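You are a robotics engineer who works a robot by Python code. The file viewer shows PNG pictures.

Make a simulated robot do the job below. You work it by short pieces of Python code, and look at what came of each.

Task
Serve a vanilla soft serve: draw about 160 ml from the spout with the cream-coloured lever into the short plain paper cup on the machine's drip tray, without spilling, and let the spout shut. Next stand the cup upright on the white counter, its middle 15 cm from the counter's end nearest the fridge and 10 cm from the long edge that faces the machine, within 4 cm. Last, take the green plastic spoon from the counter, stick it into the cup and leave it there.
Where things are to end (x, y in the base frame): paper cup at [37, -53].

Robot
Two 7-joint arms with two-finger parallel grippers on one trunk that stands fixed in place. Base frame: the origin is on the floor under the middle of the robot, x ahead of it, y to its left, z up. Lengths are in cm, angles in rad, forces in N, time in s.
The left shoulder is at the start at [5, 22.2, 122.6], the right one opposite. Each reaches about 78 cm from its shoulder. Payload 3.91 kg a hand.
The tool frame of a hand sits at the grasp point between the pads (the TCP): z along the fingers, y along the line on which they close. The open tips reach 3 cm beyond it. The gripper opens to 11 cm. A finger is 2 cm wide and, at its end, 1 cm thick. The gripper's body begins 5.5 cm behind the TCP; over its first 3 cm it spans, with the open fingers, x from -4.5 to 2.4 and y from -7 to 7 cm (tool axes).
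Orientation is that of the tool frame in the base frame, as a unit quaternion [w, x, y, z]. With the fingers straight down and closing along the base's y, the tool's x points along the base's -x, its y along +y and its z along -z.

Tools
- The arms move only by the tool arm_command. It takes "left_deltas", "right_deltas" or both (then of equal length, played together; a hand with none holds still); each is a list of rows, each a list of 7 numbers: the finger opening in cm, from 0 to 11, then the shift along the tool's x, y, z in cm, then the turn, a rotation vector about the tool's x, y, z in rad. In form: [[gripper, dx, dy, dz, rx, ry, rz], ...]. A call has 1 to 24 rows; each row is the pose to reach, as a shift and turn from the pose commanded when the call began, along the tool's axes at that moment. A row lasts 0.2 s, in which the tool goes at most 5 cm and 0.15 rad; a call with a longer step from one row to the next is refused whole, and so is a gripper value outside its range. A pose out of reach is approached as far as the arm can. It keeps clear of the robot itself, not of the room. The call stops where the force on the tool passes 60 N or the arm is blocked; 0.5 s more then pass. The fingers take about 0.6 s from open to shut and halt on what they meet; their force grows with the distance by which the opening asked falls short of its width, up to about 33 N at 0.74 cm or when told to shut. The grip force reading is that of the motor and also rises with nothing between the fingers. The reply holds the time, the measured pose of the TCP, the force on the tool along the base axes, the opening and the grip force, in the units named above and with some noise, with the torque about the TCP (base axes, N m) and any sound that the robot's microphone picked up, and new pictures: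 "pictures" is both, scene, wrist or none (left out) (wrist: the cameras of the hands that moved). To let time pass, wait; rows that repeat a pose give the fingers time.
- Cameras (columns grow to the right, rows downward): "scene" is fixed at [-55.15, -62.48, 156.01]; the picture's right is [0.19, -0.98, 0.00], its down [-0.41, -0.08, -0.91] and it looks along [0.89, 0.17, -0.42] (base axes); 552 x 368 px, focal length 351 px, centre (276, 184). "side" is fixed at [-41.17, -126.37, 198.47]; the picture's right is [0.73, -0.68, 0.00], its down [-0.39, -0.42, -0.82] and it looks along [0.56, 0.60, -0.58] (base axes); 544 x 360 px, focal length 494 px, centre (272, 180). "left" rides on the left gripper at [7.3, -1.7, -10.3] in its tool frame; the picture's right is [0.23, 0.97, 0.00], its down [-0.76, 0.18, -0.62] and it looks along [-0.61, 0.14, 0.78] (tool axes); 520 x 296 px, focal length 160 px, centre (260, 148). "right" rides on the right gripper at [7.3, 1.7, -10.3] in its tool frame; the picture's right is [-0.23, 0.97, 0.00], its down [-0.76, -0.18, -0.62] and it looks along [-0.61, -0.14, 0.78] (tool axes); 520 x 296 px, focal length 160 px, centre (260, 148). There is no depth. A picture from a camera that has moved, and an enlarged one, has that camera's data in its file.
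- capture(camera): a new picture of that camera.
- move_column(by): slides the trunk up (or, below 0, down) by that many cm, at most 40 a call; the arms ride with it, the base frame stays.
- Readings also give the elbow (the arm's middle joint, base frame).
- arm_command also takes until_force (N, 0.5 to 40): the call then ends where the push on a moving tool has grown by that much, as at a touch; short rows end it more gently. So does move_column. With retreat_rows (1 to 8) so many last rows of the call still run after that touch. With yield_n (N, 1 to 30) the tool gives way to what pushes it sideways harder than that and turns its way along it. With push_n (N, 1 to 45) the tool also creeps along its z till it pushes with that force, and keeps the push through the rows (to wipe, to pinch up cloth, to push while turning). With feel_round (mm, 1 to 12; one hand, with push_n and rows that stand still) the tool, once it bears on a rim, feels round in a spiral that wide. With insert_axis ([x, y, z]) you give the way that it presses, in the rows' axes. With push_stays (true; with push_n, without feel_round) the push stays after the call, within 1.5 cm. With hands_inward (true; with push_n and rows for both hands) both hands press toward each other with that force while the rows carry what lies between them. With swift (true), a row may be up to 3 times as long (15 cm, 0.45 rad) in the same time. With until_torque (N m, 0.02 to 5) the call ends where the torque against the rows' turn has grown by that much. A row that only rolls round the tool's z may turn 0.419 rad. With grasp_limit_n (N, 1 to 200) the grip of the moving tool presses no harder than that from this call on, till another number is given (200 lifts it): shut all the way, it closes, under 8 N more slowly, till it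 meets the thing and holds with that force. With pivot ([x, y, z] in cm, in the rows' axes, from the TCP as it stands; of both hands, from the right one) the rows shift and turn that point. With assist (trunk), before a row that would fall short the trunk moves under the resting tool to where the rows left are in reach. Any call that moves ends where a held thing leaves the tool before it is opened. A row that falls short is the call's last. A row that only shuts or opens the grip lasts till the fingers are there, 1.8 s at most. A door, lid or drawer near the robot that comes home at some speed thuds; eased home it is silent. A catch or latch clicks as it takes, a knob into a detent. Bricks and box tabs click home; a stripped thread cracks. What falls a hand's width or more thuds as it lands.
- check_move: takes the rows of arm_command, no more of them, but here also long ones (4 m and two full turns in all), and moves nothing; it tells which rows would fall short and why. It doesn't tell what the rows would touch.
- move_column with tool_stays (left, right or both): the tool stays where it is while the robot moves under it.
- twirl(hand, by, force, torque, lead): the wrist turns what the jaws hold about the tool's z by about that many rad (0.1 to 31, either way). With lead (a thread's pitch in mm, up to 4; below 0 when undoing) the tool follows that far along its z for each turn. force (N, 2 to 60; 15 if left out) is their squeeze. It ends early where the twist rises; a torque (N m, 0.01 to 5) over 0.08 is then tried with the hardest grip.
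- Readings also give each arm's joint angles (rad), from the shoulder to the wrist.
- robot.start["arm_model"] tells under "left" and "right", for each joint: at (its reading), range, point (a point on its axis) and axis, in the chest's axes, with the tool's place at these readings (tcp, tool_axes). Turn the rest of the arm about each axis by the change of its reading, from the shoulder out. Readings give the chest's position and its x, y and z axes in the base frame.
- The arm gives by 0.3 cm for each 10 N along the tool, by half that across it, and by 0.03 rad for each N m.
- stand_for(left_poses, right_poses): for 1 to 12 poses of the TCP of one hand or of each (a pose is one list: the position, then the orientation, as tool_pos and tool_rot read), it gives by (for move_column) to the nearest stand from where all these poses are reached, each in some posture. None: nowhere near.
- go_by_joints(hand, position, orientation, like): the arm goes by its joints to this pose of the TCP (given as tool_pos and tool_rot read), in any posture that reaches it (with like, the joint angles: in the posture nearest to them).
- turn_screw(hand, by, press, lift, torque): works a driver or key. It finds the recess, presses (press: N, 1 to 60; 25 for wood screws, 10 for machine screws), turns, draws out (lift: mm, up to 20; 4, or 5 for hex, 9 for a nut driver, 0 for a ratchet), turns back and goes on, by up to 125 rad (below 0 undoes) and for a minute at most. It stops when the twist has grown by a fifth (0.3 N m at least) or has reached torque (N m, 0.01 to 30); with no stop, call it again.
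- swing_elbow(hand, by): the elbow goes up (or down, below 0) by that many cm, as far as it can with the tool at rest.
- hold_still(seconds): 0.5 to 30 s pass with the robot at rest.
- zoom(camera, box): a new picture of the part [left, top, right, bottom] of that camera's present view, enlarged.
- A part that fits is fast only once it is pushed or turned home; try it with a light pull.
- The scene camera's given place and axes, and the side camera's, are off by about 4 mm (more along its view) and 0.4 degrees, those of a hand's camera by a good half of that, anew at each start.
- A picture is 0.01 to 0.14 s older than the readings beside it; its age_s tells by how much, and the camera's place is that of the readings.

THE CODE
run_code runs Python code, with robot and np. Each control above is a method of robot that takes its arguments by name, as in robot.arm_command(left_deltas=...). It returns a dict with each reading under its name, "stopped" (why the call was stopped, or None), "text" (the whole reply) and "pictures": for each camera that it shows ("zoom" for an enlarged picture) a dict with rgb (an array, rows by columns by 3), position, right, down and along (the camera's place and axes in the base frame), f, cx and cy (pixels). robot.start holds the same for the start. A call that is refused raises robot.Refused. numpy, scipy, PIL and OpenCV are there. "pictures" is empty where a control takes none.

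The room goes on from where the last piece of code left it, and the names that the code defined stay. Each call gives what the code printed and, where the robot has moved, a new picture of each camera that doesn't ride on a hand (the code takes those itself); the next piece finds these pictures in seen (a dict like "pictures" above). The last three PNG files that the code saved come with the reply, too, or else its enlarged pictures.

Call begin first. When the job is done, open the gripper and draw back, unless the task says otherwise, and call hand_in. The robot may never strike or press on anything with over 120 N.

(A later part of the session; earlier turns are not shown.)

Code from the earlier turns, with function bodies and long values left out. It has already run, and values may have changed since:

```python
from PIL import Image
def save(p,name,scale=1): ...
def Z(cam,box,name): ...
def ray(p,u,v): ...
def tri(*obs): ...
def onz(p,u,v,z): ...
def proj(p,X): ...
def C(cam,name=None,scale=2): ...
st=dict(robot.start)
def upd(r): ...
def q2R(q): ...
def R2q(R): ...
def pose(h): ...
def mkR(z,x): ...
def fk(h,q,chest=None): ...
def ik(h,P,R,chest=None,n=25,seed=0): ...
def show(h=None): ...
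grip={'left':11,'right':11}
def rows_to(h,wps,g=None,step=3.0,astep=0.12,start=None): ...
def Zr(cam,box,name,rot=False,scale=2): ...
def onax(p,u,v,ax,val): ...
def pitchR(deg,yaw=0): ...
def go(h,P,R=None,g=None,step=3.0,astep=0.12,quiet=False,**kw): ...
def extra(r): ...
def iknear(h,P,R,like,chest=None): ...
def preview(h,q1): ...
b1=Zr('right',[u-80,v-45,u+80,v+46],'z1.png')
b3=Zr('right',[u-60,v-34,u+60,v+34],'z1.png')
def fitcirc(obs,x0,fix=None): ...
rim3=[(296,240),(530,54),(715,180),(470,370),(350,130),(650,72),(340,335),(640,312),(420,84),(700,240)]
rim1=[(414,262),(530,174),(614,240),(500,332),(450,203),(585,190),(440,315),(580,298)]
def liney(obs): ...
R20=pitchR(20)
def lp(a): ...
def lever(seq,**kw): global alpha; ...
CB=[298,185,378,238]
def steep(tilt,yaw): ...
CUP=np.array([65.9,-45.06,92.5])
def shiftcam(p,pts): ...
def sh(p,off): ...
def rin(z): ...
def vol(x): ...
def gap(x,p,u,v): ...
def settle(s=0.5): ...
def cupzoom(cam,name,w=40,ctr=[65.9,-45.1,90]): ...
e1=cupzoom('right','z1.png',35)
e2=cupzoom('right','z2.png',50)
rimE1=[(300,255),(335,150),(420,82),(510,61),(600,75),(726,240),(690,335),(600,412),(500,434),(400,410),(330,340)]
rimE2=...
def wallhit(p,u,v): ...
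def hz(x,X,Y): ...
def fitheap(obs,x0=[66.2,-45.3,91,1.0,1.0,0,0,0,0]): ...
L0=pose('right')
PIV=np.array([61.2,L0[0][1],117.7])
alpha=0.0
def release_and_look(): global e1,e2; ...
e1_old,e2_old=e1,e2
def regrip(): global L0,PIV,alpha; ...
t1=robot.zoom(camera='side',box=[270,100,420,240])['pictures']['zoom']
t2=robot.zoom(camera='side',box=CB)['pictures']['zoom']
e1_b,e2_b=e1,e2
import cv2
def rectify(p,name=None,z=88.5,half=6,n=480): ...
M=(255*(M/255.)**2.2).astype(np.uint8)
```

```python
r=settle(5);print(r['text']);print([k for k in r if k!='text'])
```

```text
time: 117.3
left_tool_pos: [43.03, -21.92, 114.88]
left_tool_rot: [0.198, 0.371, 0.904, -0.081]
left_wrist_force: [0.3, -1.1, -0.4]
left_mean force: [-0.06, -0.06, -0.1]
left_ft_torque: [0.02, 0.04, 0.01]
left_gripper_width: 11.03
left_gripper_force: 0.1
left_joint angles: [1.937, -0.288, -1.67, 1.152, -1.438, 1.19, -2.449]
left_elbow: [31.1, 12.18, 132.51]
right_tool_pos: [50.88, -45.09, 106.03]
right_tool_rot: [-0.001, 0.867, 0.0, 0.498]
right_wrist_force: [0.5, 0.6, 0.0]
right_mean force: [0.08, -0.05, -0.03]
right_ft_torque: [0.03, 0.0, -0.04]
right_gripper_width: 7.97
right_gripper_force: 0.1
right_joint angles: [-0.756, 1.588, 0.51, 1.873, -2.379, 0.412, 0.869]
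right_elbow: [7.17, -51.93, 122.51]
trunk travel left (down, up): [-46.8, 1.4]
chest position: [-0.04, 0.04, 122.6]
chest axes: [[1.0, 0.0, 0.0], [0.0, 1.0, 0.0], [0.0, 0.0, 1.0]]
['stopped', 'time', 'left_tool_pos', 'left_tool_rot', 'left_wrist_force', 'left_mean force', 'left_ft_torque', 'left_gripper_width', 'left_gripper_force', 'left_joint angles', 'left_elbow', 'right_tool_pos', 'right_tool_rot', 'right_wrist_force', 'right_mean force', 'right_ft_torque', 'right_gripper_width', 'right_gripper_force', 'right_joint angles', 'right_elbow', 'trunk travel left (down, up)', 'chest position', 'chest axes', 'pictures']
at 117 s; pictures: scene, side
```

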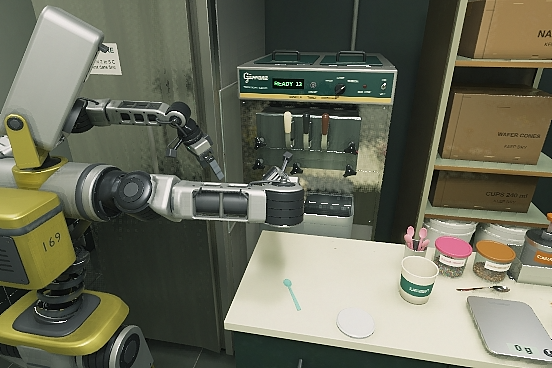

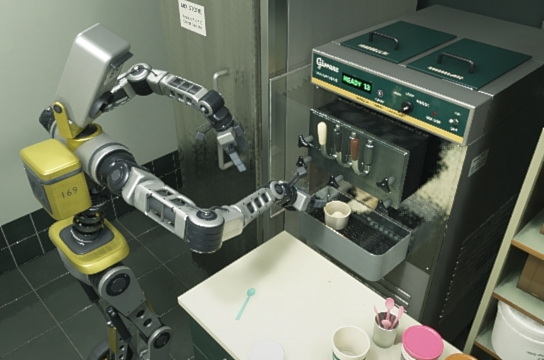

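```python
def lowR(deg,yaw=0): return pitchR(deg,yaw)@np.diag([-1,-1,1.])
TH=37;RG=lowR(TH)
G=np.array([66.0,-45.06,90.6])-1.7*RG[:,2];print(G)
go('right',[44,-47,113],pitchR(30),g=11)
q0=np.array(st['right_joint angles']);like=q0.copy();like[4]+=np.pi;like[5]*=-1
P=np.array([44,-47,113.]);q1,e=iknear('right',P,RG,like);print(q1.round(2),e);preview('right',q1)
for nm,PP in [('grasp',G),('out',[52,-56,100]),('put',[35.6,-53,95.3])]:
    q,e=iknear('right',np.array(PP,float),RG,q1);print(nm,q.round(2),round(e,4),fk('right',q)[2][3].round(0))
```

```text
[ 64.64231963 -45.06        91.62308554]
right t 118.5 p [ 44.01 -46.86 112.96] z [ 0.868 -0.001 -0.496] x [ 0.496 -0.002  0.868] F [0.1, -1.1, 0.1] T [0.0, 0.0, 0.01] w 10.97 gf 0.1 elb [0.08, -51.1, 115.16] q [-0.747, 1.211, 0.942, 2.072, -1.981, 0.81, 0.284] chest 122.5 stop None
  > right joints allow a turn about the tool's z of: [3.84, -3.316]
[-0.74  1.29  0.97  2.03  1.25 -0.95  0.27] 3.136653836068611e-05
0.0 tcp [ 44. -47. 113.] z [ 0.87 -0.   -0.5 ] elb [ -0. -51. 115.] wr [ 28. -47. 122.]
0.12 tcp [ 45. -42. 117.] z [ 0.91  0.28 -0.31] elb [  0. -51. 115.] wr [ 28. -47. 123.]
0.25 tcp [ 45. -39. 122.] z [ 0.92  0.39 -0.05] elb [  0. -51. 116.] wr [ 28. -47. 123.]
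0.38 tcp [ 46. -41. 126.] z [0.93 0.33 0.18] elb [  0. -51. 116.] wr [ 28. -47. 123.]
0.5 tcp [ 46. -44. 129.] z [0.95 0.14 0.28] elb [  1. -51. 116.] wr [ 28. -47. 123.]
0.62 tcp [ 47. -48. 128.] z [ 0.97 -0.07  0.21] elb [  1. -51. 116.] wr [ 28. -47. 124.]
0.75 tcp [ 47. -51. 124.] z [ 0.98 -0.2  -0.01] elb [  1. -51. 116.] wr [ 29. -47. 124.]
0.88 tcp [ 46. -50. 118.] z [ 0.93 -0.18 -0.32] elb [  1. -51. 117.] wr [ 29. -47. 124.]
1.0 tcp [ 44. -47. 113.] z [ 0.8 -0.  -0.6] elb [  1. -51. 117.] wr [ 29. -47. 124.]
grasp [-1.15  2.57  0.03  1.32  2.38  0.17  0.22] 0.5994 [ 29. -38. 131.]
out [-1.15  1.72  0.69  1.38  2.08 -0.22 -0.41] 0.0013 [ 11. -51. 123.]
put [-0.87  0.89  0.75  1.88  1.36 -0.58 -0.32] 0.0002 [ -7. -46. 110.]
at 118 s; pictures: scene, side
```

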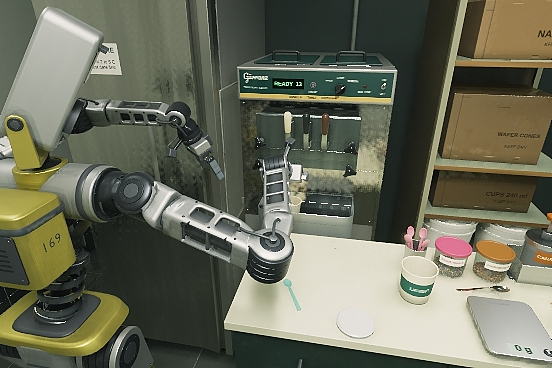

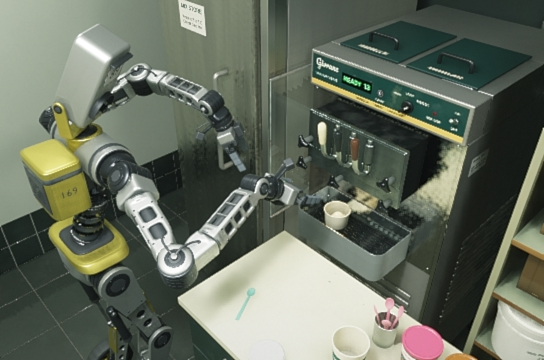

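```python
go('right',[38,-52,112],pitchR(30))
q0=np.array(st['right_joint angles']);like=q0.copy();like[4]+=np.pi;like[5]*=-1
P=np.array([38,-52,112.]);q1,e=iknear('right',P,RG,like);print(q1.round(2),e);preview('right',q1)
r=upd(robot.go_by_joints(hand='right',position=P.tolist(),orientation=R2q(RG),like=q1.tolist()));show('right');extra(r)
PRE=G-12*RG[:,2]
print(robot.check_move(right_deltas=rows_to('right',[(np.array([48,-45.06,104]),RG),(PRE,RG),(G,RG)]))['text'])
```

```text
right t 119.6 p [ 38.1  -51.94 111.88] z [ 0.868 -0.001 -0.496] x [ 0.496 -0.002  0.868] F [0.5, -0.3, 0.0] T [0.0, -0.01, 0.01] w 10.97 gf 0.1 elb [-5.22, -47.93, 111.33] q [-0.801, 0.981, 1.126, 2.04, -1.756, 0.894, -0.089] chest 122.52 stop None
  > right joints allow a turn about the tool's z of: [3.142, -2.793]
[-0.83  1.06  1.17  2.01  1.4  -1.03 -0.04] 2.387808681984286e-05
0.0 tcp [ 38. -52. 112.] z [ 0.87 -0.   -0.49] elb [ -5. -48. 111.] wr [ 22. -52. 121.]
0.12 tcp [ 40. -48. 118.] z [ 0.95  0.21 -0.21] elb [ -5. -48. 112.] wr [ 22. -52. 122.]
0.25 tcp [ 40. -47. 124.] z [0.97 0.24 0.09] elb [ -5. -48. 112.] wr [ 22. -52. 122.]
0.38 tcp [ 40. -50. 128.] z [0.94 0.1  0.31] elb [ -5. -48. 112.] wr [ 22. -52. 122.]
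0.5 tcp [ 40. -54. 129.] z [ 0.92 -0.12  0.36] elb [ -5. -49. 112.] wr [ 22. -52. 122.]
0.62 tcp [ 40. -58. 127.] z [ 0.92 -0.32  0.23] elb [ -4. -49. 112.] wr [ 22. -52. 123.]
0.75 tcp [ 40. -59. 122.] z [ 0.92 -0.39 -0.04] elb [ -4. -49. 113.] wr [ 23. -52. 123.]
0.88 tcp [ 40. -57. 116.] z [ 0.89 -0.28 -0.36] elb [ -4. -49. 113.] wr [ 23. -52. 123.]
1.0 tcp [ 38. -52. 112.] z [ 0.8  0.  -0.6] elb [ -4. -49. 113.] wr [ 23. -52. 123.]
right t 124.2 p [ 37.96 -52.02 112.06] z [ 0.799 -0.002 -0.601] x [-0.601 -0.001 -0.799] F [0.7, 1.1, 0.5] T [0.02, -0.01, 0.02] w 10.97 gf 0.2 elb [-4.45, -49.32, 114.14] q [-0.904, 1.073, 1.204, 2.012, 1.419, -0.981, -0.033] chest 122.6 stop None
every row is in reach
at 124 s; pictures: scene, side
```

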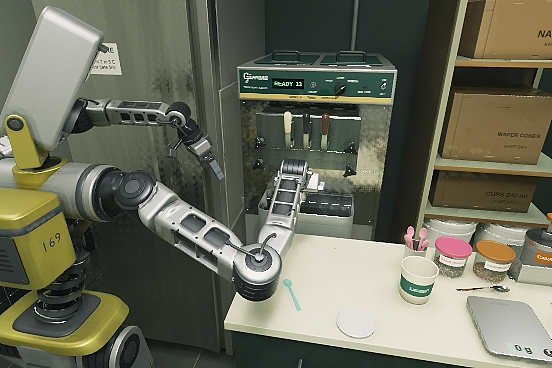

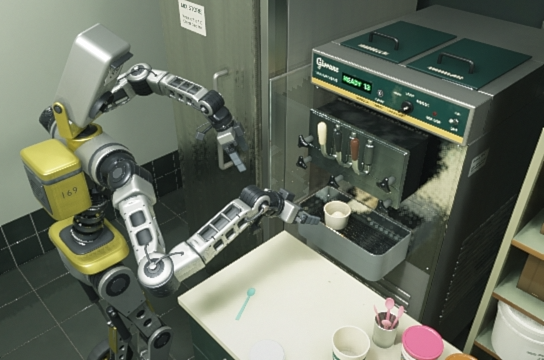

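```python
go('right',[48,-45.06,104],RG,quiet=True)
go('right',PRE,RG,step=2);settle();show('right')
f0=C('right');f1=cupzoom('right','z1.png',70)
f2=Zr('side',[255,150,385,237],'z2.png')
print(proj(f1,CUP))
```

```text
> right joints allow a turn about the tool's z of: [4.363, -3.665]
right t 127.1 p [ 55.21 -45.19  98.94] z [ 0.797  0.006 -0.604] x [-0.604  0.005 -0.797] F [0.0, -0.3, -0.9] T [0.0, -0.01, 0.0] w 10.97 gf 0.0 elb [16.1, -49.58, 126.12] q [-1.112, 1.939, 0.545, 1.599, 0.52, -0.211, 1.381] chest 122.38 stop None
  > right joints allow a turn about the tool's z of: [1.745, -6.283]
right t 127.6 p [ 55.25 -45.19  98.95] z [ 0.797  0.007 -0.604] x [-0.604  0.004 -0.797] F [-0.1, 0.1, -0.2] T [0.01, 0.0, 0.01] w 10.97 gf 0.1 elb [16.1, -49.58, 126.12] q [-1.11, 1.939, 0.545, 1.599, 0.522, -0.211, 1.379] chest 122.38 stop None
(np.float64(273.1), np.float64(211.0))
at 128 s; pictures: scene, side, right.png, z1.png, z2.png
```

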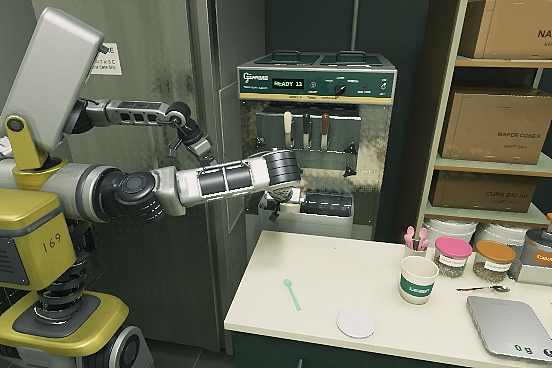

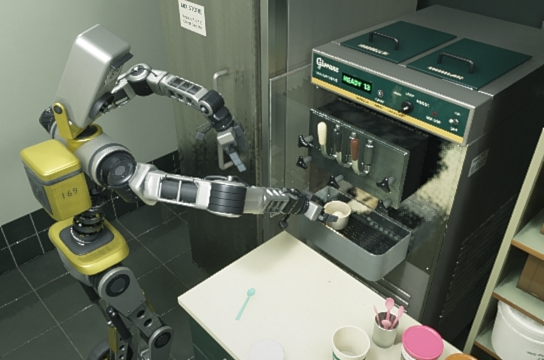

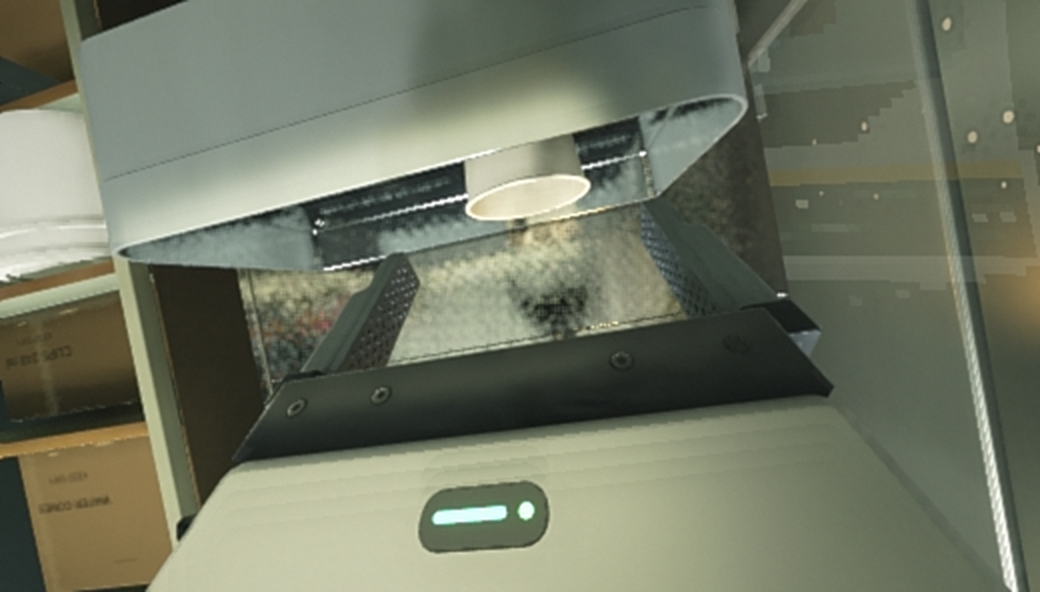

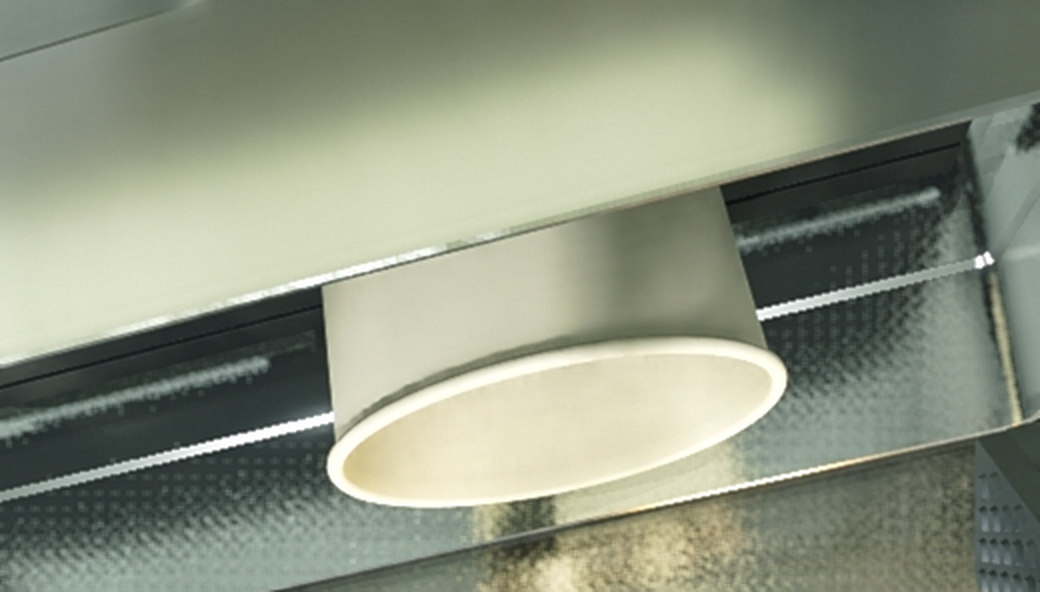

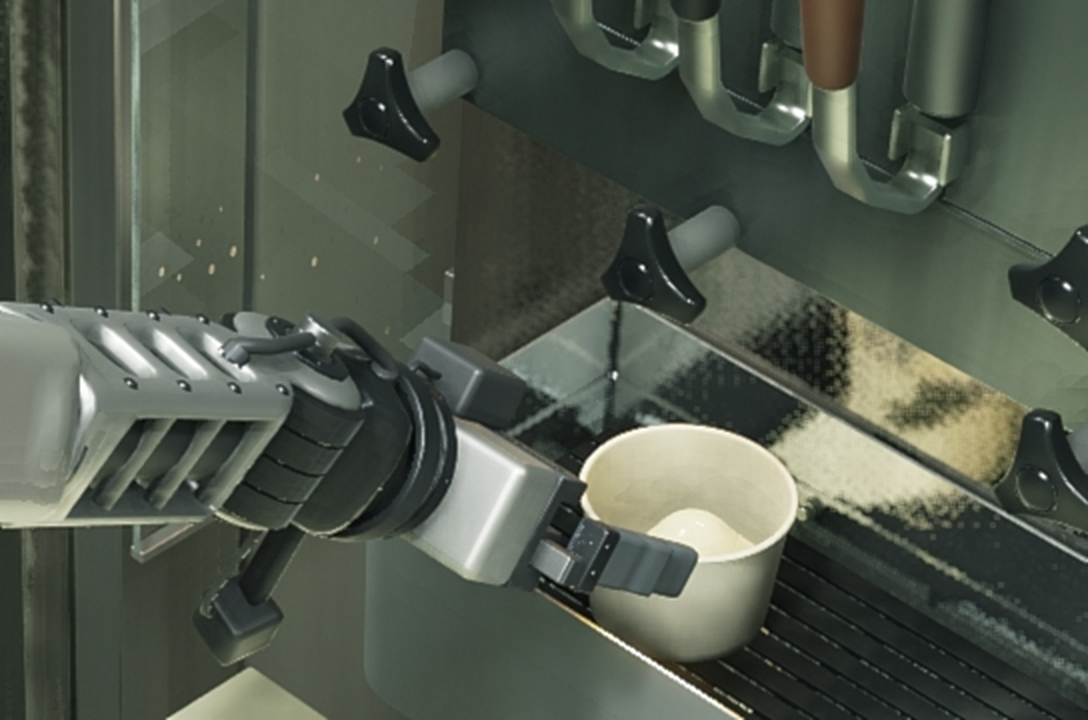

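```python
rimF=[(327,465),(370,412),(500,360),(650,338),(760,350),(788,378),(750,425),(620,480),(450,508),(360,497)]
print('joint',fitcirc([(b3,rim3,2,1),(b1,rim1,2,1),(e1_old,rimE1,2,1),(e2_old,rimE2,2,1),(f1,rimF,2,.5)],[65,-45,93,4.5]))
print('f only',fitcirc([(f1,rimF,2,.5)],[65,-45,93,4.5],{3:4.56}))
print('tray front rim x,z',liney([(b3,500/2,568/2),(b3,900/2,497/2),(b1,500/2,428/2),(b1,800/2,376/2),(f1,200/2,312/2),(f1,800/2,160/2)]))
r=upd(robot.swing_elbow(hand='right',by=-12));show('right');extra(r)
print(robot.check_move(right_deltas=rows_to('right',[(G,RG)],step=1))['text'])
```

```text
joint (array([ 65.78, -45.09,  92.82,   4.5 ]), 0.133)
f only (array([ 65.27, -44.9 ,  93.  ,   4.56]), 0.084)
tray front rim x,z (array([56.4 , 93.03]), array([-0.04,  0.02, -0.03,  0.05,  0.01, -0.01]))
right t 128.2 p [ 55.23 -45.21  98.97] z [ 0.798  0.004 -0.602] x [-0.602  0.004 -0.798] F [0.3, -0.4, -0.1] T [-0.02, -0.03, 0.01] w 10.97 gf 0.1 elb [15.95, -49.64, 125.8] q [-1.143, 1.923, 0.592, 1.597, 0.564, -0.22, 1.316] chest 122.52 stop None
  > right hand out of reach, approached as far as the arm can: row 1
right hand would fall short: row 5, 6, 7, 8, 9, 10, 11, 12 (row 5: joint 1, 7 at its end (1 is at the shoulder); short by 0.4 cm and 0.0 rad; another posture of the arm reaches the last pose; with assist the robot looks for a place from which the rows are in reach)
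at 128 s; pictures: scene, side
```

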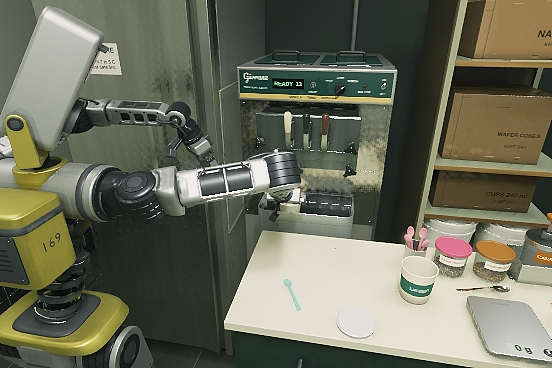

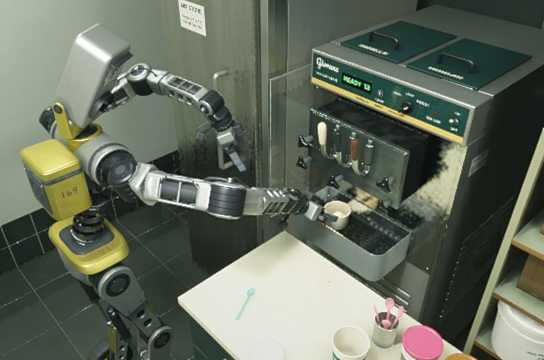

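```python
CUP2=np.array([65.7,-45.08,92.85])
G=np.array([65.75,-45.08,90.95])-1.7*RG[:,2];PRE=G-12*RG[:,2]
for nm,PP in [('grasp',G),('pre',PRE),('back',[50,-48,106]),('put',[35.6,-53,95.3])]:
    print(nm)
    for s in ik('right',np.array(PP,float),RG,n=24)[:9]: print('  ',s)
```

```text
grasp
   (np.float64(0.96), [1.18, 0.94, -1.6, 1.0, 1.32, -0.24, 0.27], [23.0, -45.0, 115.0])
   (np.float64(0.96), [1.08, 0.93, -1.41, 1.0, 1.27, -0.3, 0.21], [22.0, -45.0, 114.0])
   (np.float64(0.96), [1.04, 0.93, -1.33, 1.0, 1.25, -0.32, 0.18], [22.0, -45.0, 113.0])
   (np.float64(0.96), [0.79, 0.84, -0.81, 1.0, 1.09, -0.49, 0.0], [21.0, -43.0, 109.0])
   (np.float64(0.96), [0.78, 0.83, -0.76, 1.0, 1.07, -0.5, -0.01], [21.0, -43.0, 108.0])
   (np.float64(0.96), [0.71, 0.77, -0.58, 1.0, 1.0, -0.57, -0.09], [21.0, -42.0, 107.0])
   (np.float64(0.96), [0.64, 0.66, -0.29, 1.0, 0.87, -0.68, -0.22], [21.0, -40.0, 104.0])
   (np.float64(0.96), [0.63, 0.62, -0.21, 1.0, 0.83, -0.71, -0.27], [21.0, -39.0, 104.0])
   (np.float64(0.9), [0.61, 0.5, 0.01, 1.0, 0.71, -0.79, -0.39], [22.0, -36.0, 102.0])
pre
   (np.float64(0.89), [1.33, 1.36, -1.68, 1.63, 0.88, -0.4, 0.76], [13.0, -51.0, 120.0])
   (np.float64(0.89), [1.31, 1.36, -1.66, 1.63, 0.88, -0.4, 0.75], [13.0, -51.0, 120.0])
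   (np.float64(0.89), [0.42, 1.22, -0.53, 1.63, 0.93, -0.62, 0.4], [11.0, -50.0, 113.0])
   (np.float64(0.89), [0.35, 1.17, -0.41, 1.63, 0.92, -0.67, 0.34], [11.0, -49.0, 111.0])
   (np.float64(0.89), [0.24, 0.87, -0.0, 1.63, 0.83, -0.91, 0.06], [11.0, -45.0, 104.0])
   (np.float64(0.79), [0.34, 0.43, 0.38, 1.63, 0.6, -1.22, -0.34], [16.0, -35.0, 98.0])
   (np.float64(0.77), [0.35, 0.4, 0.41, 1.63, 0.57, -1.24, -0.37], [16.0, -34.0, 98.0])
   (np.float64(0.75), [0.37, 0.36, 0.44, 1.63, 0.55, -1.26, -0.41], [17.0, -33.0, 98.0])
   (np.float64(0.59), [0.47, 0.19, 0.6, 1.63, 0.41, -1.35, -0.59], [20.0, -29.0, 97.0])
back
   (np.float64(0.72), [0.35, 1.6, -0.53, 1.79, 1.2, -0.49, 0.44], [7.0, -52.0, 123.0])
   (np.float64(0.72), [0.25, 1.6, -0.45, 1.79, 1.2, -0.49, 0.45], [7.0, -52.0, 123.0])
   (np.float64(0.72), [0.14, 0.85, 0.34, 1.79, 0.92, -1.18, -0.06], [10.0, -45.0, 104.0])
   (np.float64(0.72), [-0.17, 1.75, -0.15, 1.79, 1.19, -0.34, 0.59], [8.0, -51.0, 127.0])
   (np.float64(0.72), [-0.22, 1.81, -0.15, 1.79, 1.16, -0.29, 0.67], [8.0, -51.0, 129.0])
   (np.float64(0.72), [-0.36, 1.51, 0.24, 1.79, 1.19, -0.57, 0.38], [6.0, -52.0, 121.0])
   (np.float64(0.7), [-0.25, 1.86, -0.17, 1.79, 1.12, -0.23, 0.76], [9.0, -51.0, 130.0])
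   (np.float64(0.58), [-0.24, 1.84, -0.16, 1.79, -2.0, 0.26, -2.43], [9.0, -51.0, 129.0])
   (np.float64(0.47), [-0.37, 2.1, -0.25, 1.79, -0.19, -0.09, 2.27], [12.0, -48.0, 135.0])
put
   (np.float64(0.64), [0.71, 1.87, -1.53, 1.87, 1.62, 0.17, -0.04], [1.0, -51.0, 128.0])
   (np.float64(0.64), [0.07, 1.93, -1.08, 1.87, 1.7, 0.39, 0.03], [5.0, -51.0, 131.0])
   (np.float64(0.64), [-0.25, 0.42, 0.9, 1.87, 1.05, -1.24, -0.64], [-0.0, -36.0, 96.0])
   (np.float64(0.64), [-0.35, 0.49, 0.85, 1.87, 1.11, -1.13, -0.57], [-2.0, -38.0, 98.0])
   (np.float64(0.53), [-0.0, 0.26, 1.03, 1.87, 0.88, -1.48, -0.8], [6.0, -31.0, 94.0])
   (np.float64(0.49), [1.26, 1.89, -1.92, 1.87, -1.05, 0.0, 2.51], [-2.0, -51.0, 124.0])
   (np.float64(0.41), [0.14, 0.18, 1.12, 1.87, 0.77, -1.59, -0.91], [10.0, -29.0, 94.0])
   (np.float64(0.31), [1.81, 0.43, 2.25, 1.87, 2.26, 1.47, 0.58], [31.0, -36.0, 128.0])
   (np.float64(0.3), [1.84, 0.45, 2.27, 1.87, 2.24, 1.44, 0.56], [31.0, -37.0, 128.0])
at 128 s; pictures: none, as the robot has not moved
```

```python
go('right',[47,-48,106],RG,step=2)
P=np.array([48,-47,105.]);q1,e=iknear('right',P,RG,[0.4,1.2,-0.3,1.8,1.05,-0.8,0.25]);print(q1.round(2),e);preview('right',q1)
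```

```text
right t 129.9 p [ 46.87 -47.97 106.01] z [ 0.798  0.    -0.602] x [-0.602  0.    -0.798] F [-0.1, -0.1, 0.8] T [-0.02, 0.0, -0.01] w 10.97 gf 0.0 elb [6.81, -50.41, 131.93] q [-0.007, 1.918, -0.464, 1.892, 0.902, -0.183, 0.988] chest 122.51 stop None
  > right joints allow a turn about the tool's z of: [2.443, -6.283]
[ 0.35  1.69 -0.65  1.88  1.06 -0.4   0.65] 0.00023881957463446106
0.0 tcp [ 47. -48. 106.] z [ 0.8  0.  -0.6] elb [  7. -50. 132.] wr [ 32. -48. 117.]
0.12 tcp [ 47. -48. 106.] z [ 0.8  -0.01 -0.6 ] elb [  6. -51. 131.] wr [ 32. -48. 117.]
0.25 tcp [ 47. -48. 106.] z [ 0.8  -0.02 -0.6 ] elb [  6. -51. 130.] wr [ 32. -48. 117.]
0.38 tcp [ 47. -48. 106.] z [ 0.8  -0.02 -0.59] elb [  6. -51. 129.] wr [ 32. -48. 117.]
0.5 tcp [ 47. -48. 106.] z [ 0.8  -0.02 -0.59] elb [  6. -51. 129.] wr [ 32. -48. 117.]
0.62 tcp [ 47. -48. 105.] z [ 0.8  -0.02 -0.6 ] elb [  6. -52. 128.] wr [ 32. -48. 117.]
0.75 tcp [ 48. -48. 105.] z [ 0.8  -0.02 -0.6 ] elb [  6. -52. 127.] wr [ 32. -48. 117.]
0.88 tcp [ 48. -47. 105.] z [ 0.8  -0.01 -0.6 ] elb [  6. -52. 126.] wr [ 33. -47. 117.]
1.0 tcp [ 48. -47. 105.] z [ 0.8  0.  -0.6] elb [  6. -52. 125.] wr [ 33. -47. 116.]
at 130 s; pictures: scene, side
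```

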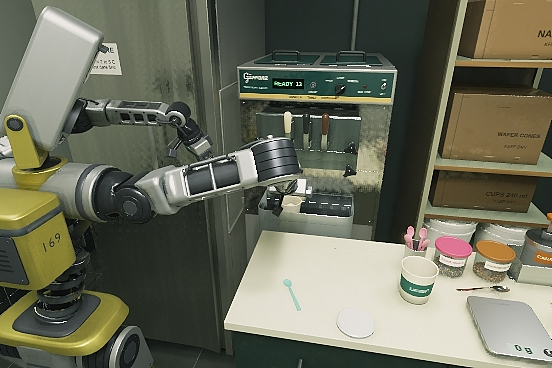

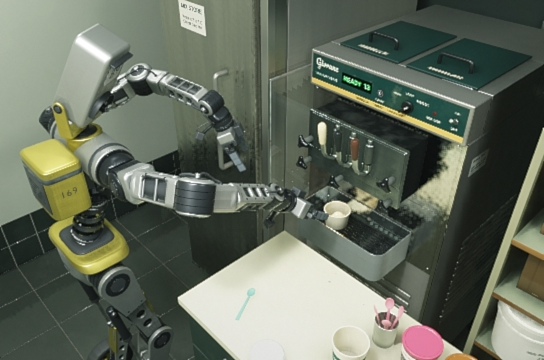

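```python
r=upd(robot.swing_elbow(hand='right',by=-20));show('right');extra(r)
print(robot.check_move(right_deltas=rows_to('right',[(PRE,RG),(G,RG)],step=1.5))['text'])
```

```text
right t 133.7 p [ 46.99 -47.91 106.21] z [ 0.798  0.    -0.602] x [-0.602  0.    -0.798] F [0.8, -0.2, 0.6] T [-0.02, 0.07, 0.02] w 10.97 gf 0.0 elb [3.31, -51.97, 121.11] q [1.897, 1.698, -2.03, 1.892, 1.175, -0.564, 0.393] chest 122.56 stop None
  > right hand out of reach, approached as far as the arm can: row 1
every row is in reach
at 134 s; pictures: scene, side
```

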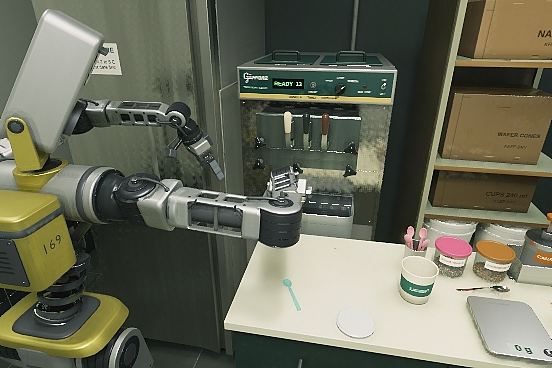

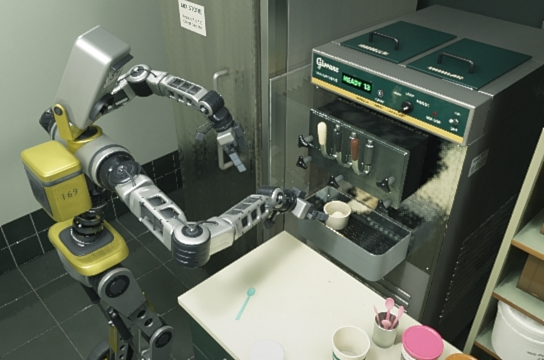

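```python
go('right',PRE,RG,step=1.5);settle()
go('right',G-4*RG[:,2],RG,step=0.8,until_force=4);settle();show('right')
f2=Zr('side',[265,160,385,240],'z2.png');d3=Zr('left',[186,87,306,155],'z1.png');f0=C('right')
```

```text
right t 135.7 p [ 54.61 -45.19  99.02] z [ 0.798  0.001 -0.602] x [-0.602 -0.002 -0.798] F [0.7, 0.1, -0.5] T [-0.03, -0.02, 0.0] w 10.97 gf 0.0 elb [13.91, -50.73, 122.25] q [1.656, 1.33, -2.084, 1.623, 0.785, -0.326, 0.93] chest 122.66 stop None
  > right joints allow a turn about the tool's z of: [2.269, -4.363]
right t 139.8 p [ 61.44 -45.14  94.26] z [ 0.798  0.    -0.602] x [-0.602  0.    -0.798] F [-1.1, 0.4, 0.1] T [0.01, 0.01, -0.02] w 10.97 gf 0.0 elb [21.48, -47.0, 120.82] q [1.506, 1.038, -2.091, 1.234, 0.853, -0.159, 0.979] chest 122.66 stop None
  > right joints allow a turn about the tool's z of: [2.618, -5.585]
right t 140.3 p [ 61.36 -45.18  94.34] z [ 0.798  0.001 -0.602] x [-0.602 -0.002 -0.798] F [-0.5, 0.0, -0.6] T [-0.02, 0.02, -0.01] w 10.97 gf 0.0 elb [21.48, -47.0, 120.82] q [1.506, 1.038, -2.089, 1.236, 0.853, -0.161, 0.979] chest 122.66 stop None
at 140 s; pictures: scene, side, z2.png, z1.png, right.png
```

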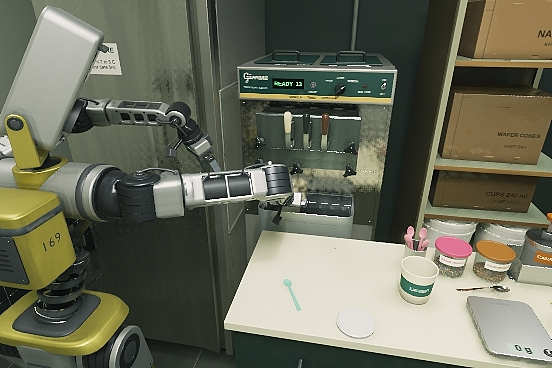

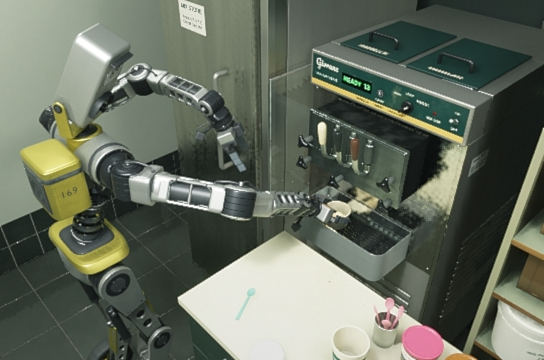

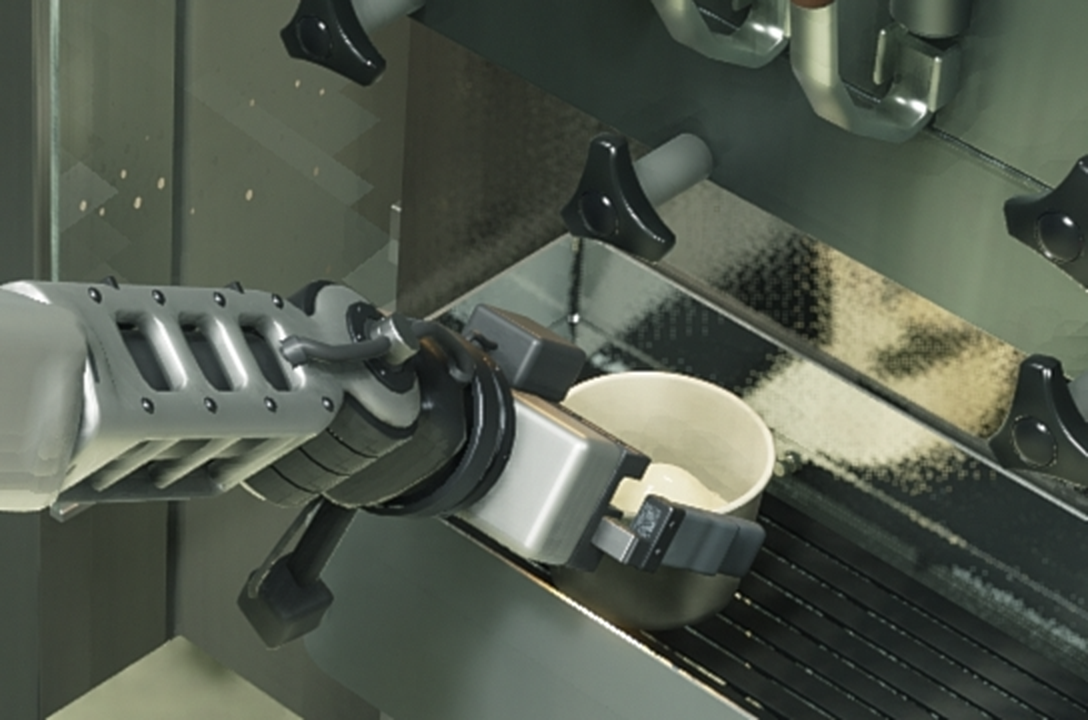

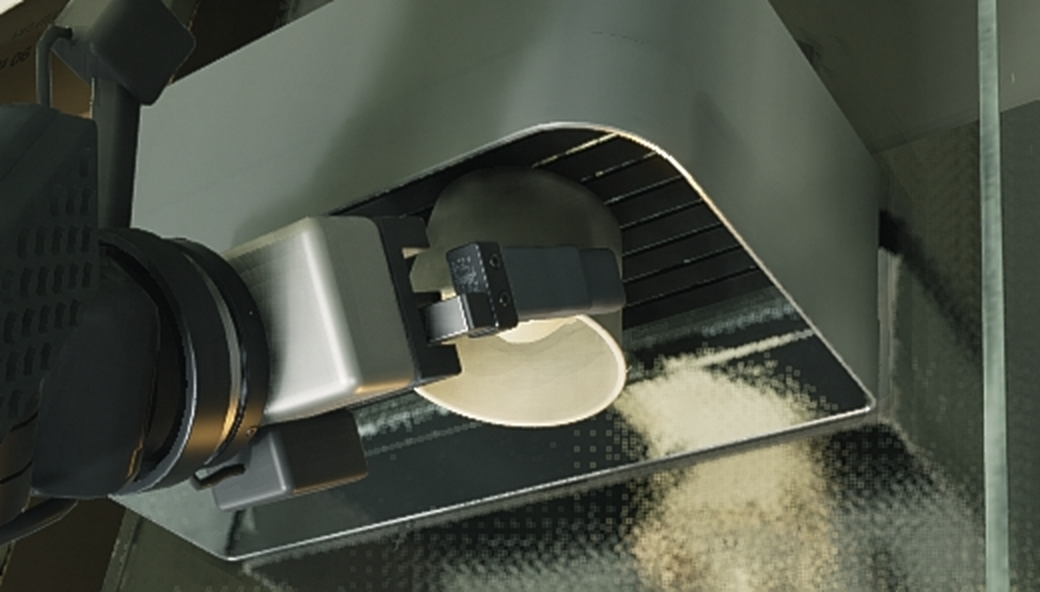

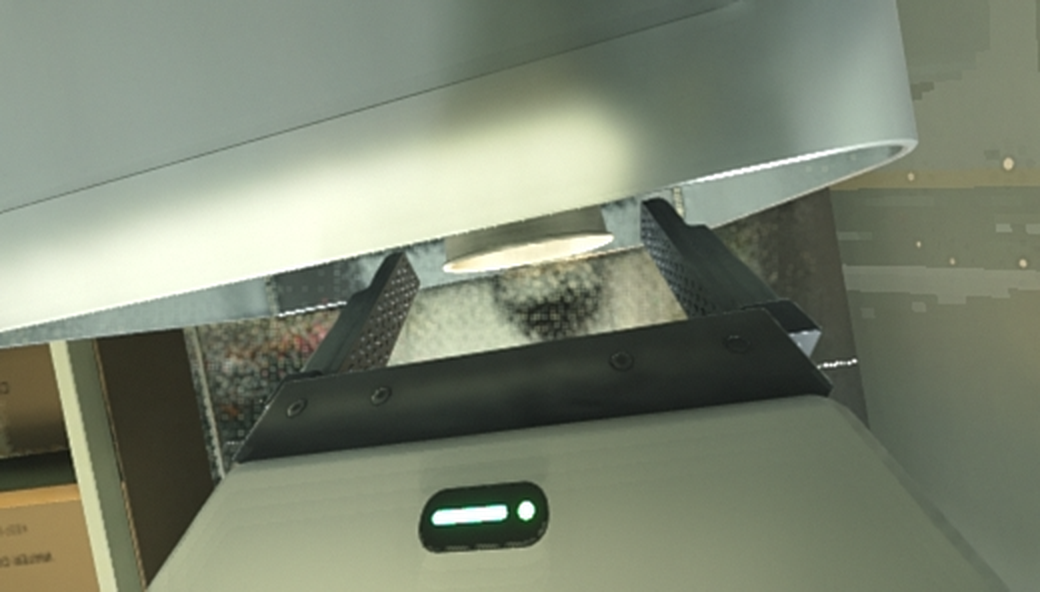

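```python
print([onax(f0,u/2,v/2,0,65.3) for u,v in [(443,268),(613,236)]])
go('right',G,RG,step=0.6,until_force=4)
r=settle(20);show('right');F0=np.array(r['right_mean force']);print('zero',F0)
f2=Zr('side',[275,165,385,238],'z2.png');d3=Zr('left',[186,87,306,155],'z1.png')
```

```text
[array([ 65.3 , -49.55,  92.71]), array([ 65.3 , -40.54,  92.82])]
right t 142.4 p [ 64.38 -45.01  92.06] z [ 0.798  0.001 -0.602] x [-0.602 -0.002 -0.798] F [-0.2, -0.6, 0.1] T [0.0, 0.01, 0.0] w 10.97 gf 0.1 elb [25.49, -43.56, 119.63] q [1.496, 0.857, -2.255, 1.0, 1.005, -0.019, 0.991] chest 122.66 stop None
  > right joints allow a turn about the tool's z of: [2.793, -6.283]
right t 162.4 p [ 64.38 -45.02  92.08] z [ 0.798  0.001 -0.602] x [-0.602 -0.002 -0.798] F [0.8, 0.5, 0.5] T [0.01, 0.03, -0.01] w 10.97 gf 0.1 elb [25.49, -43.56, 119.63] q [1.496, 0.859, -2.253, 1.0, 1.004, -0.021, 0.991] chest 122.66 stop None
zero [-0.08  0.02  0.02]
at 162 s; pictures: scene, side, z2.png, z1.png
```

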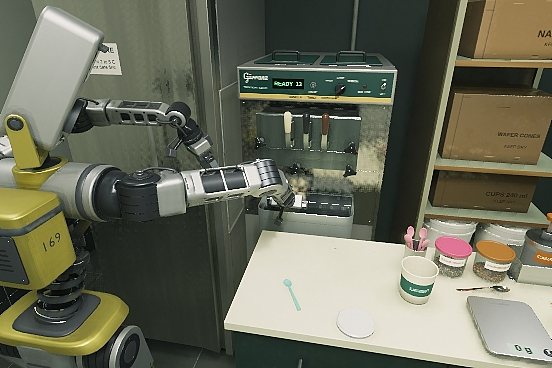

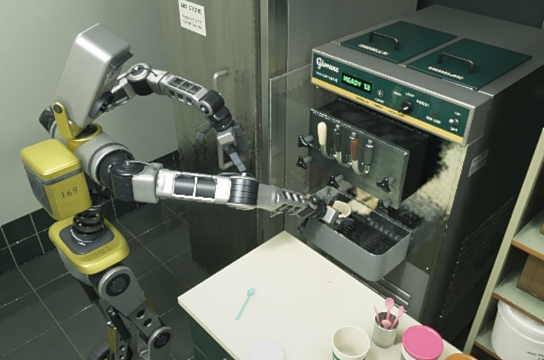

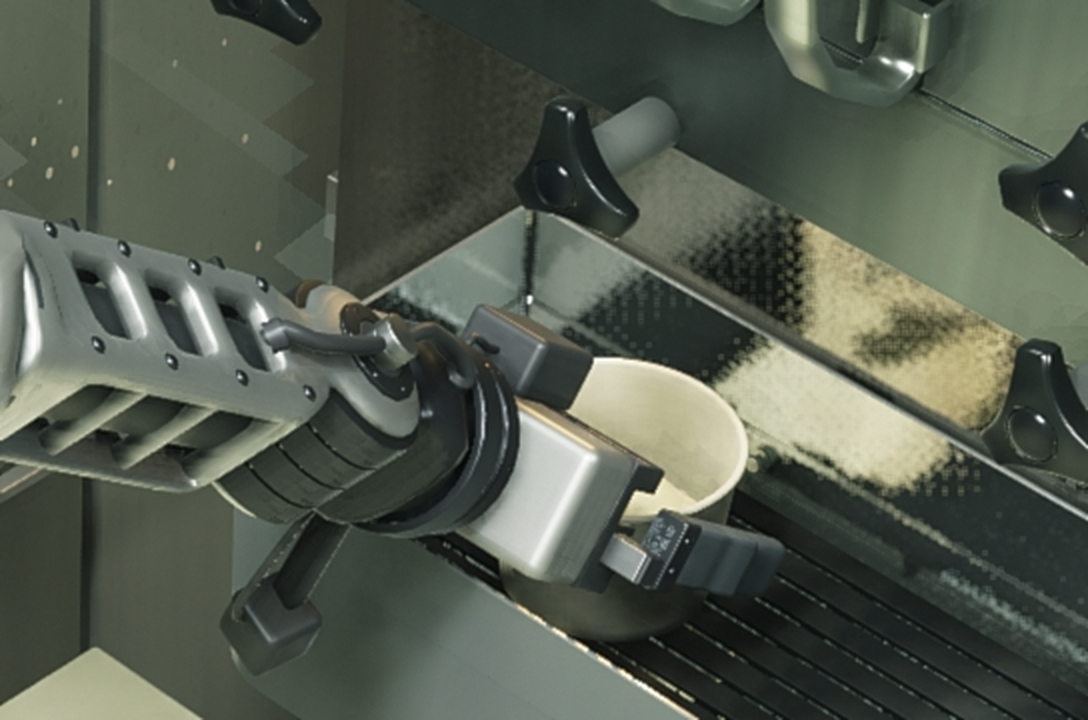

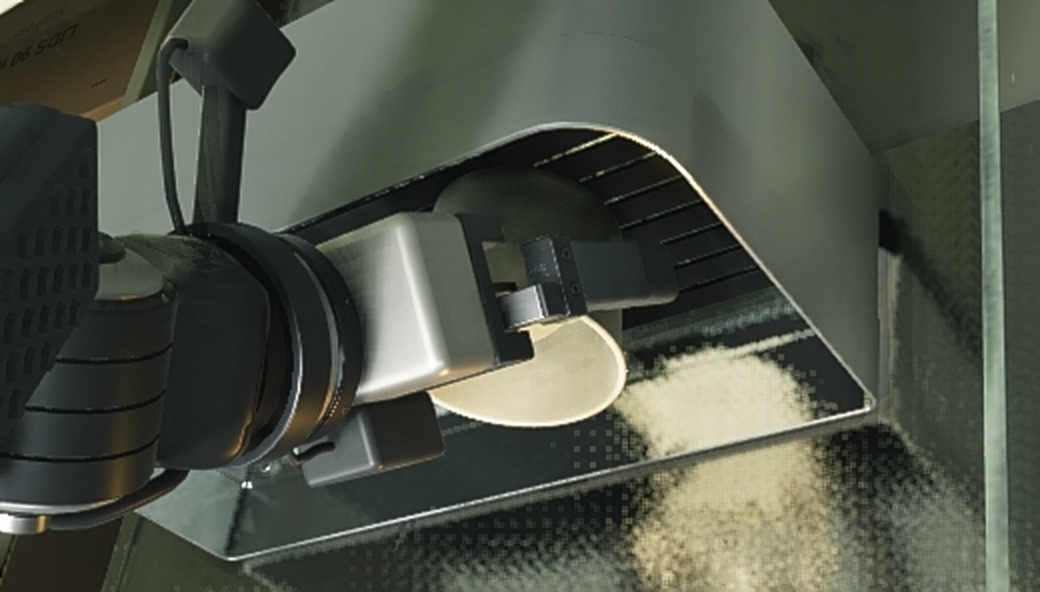

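```python
r=upd(robot.arm_command(right_deltas=[[10,0,0,0,0,0,0]]*2,grasp_limit_n=7))
r=upd(robot.arm_command(right_deltas=[[0,0,0,0,0,0,0]]*5,grasp_limit_n=7));grip['right']=0;show('right');extra(r)
settle();show('right')
assert st['right_gripper_width']>7.5
Pg=pose('right')[0]
go('right',Pg+[0,0,1.2],RG,step=0.3)
settle(1);r=settle(30);show('right');print('load',r['right_mean force'])
f2=Zr('side',[275,165,385,238],'z2.png');d3=Zr('left',[186,87,306,155],'z1.png')
```

```text
right t 167.1 p [ 64.37 -45.04  92.08] z [ 0.797  0.001 -0.604] x [-0.604 -0.002 -0.797] F [0.8, 0.1, 0.1] T [0.02, -0.01, 0.01] w 7.38 gf 6.3 elb [25.59, -43.7, 120.15] q [1.506, 0.853, -2.274, 0.998, 1.014, -0.016, 0.995] chest 122.66 stop None
  > right joints allow a turn about the tool's z of: [2.793, -6.283]
right t 167.6 p [ 64.37 -45.03  92.1 ] z [ 0.797  0.001 -0.604] x [-0.604 -0.002 -0.797] F [0.1, -0.7, 0.6] T [0.04, -0.03, -0.03] w 7.2 gf 9.9 elb [25.59, -43.62, 119.89] q [1.506, 0.853, -2.272, 1.0, 1.012, -0.017, 0.995] chest 122.66 stop None
Traceback (most recent call last):
  File "code41", line 4, in <module>
    assert st['right_gripper_width']>7.5
           ^^^^^^^^^^^^^^^^^^^^^^^^^^^^^
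AssertionError
at 168 s; pictures: scene, side
```

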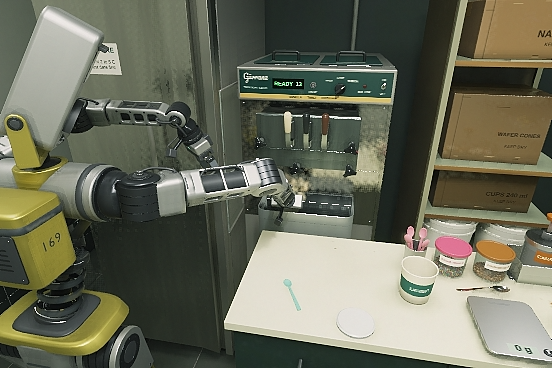

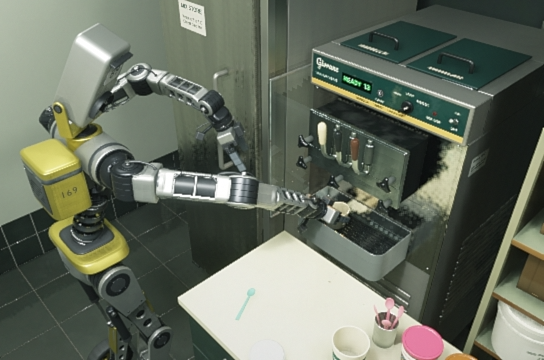

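```python
t1=robot.zoom(camera='left',box=[206,98,286,144])['pictures']['zoom']
r=upd(robot.arm_command(right_deltas=[[7.9,0,0,0,0,0,0]]*3));grip['right']=7.9;show('right');extra(r)
settle();show('right')
save(t1,'z0.png',2)
f2=Zr('side',[295,185,375,238],'z2.png');d3=Zr('left',[206,98,286,144],'z1.png')
```

```text
right t 168.6 p [ 64.38 -45.03  92.07] z [ 0.797  0.001 -0.604] x [-0.604 -0.002 -0.797] F [0.2, 0.8, -0.7] T [-0.01, -0.01, 0.0] w 7.88 gf 0.1 elb [25.46, -43.45, 120.08] q [1.508, 0.852, -2.279, 0.998, 1.016, -0.016, 0.997] chest 122.66 stop None
  > right joints allow a turn about the tool's z of: [2.793, -6.283]
right t 169.1 p [ 64.38 -45.03  92.08] z [ 0.797  0.001 -0.604] x [-0.604 -0.002 -0.797] F [-0.1, 1.0, -0.5] T [0.01, 0.0, 0.03] w 7.88 gf 0.1 elb [25.46, -43.45, 120.08] q [1.508, 0.852, -2.279, 0.998, 1.016, -0.016, 0.997] chest 122.66 stop None
at 169 s; pictures: scene, side, z0.png, z2.png, z1.png
```

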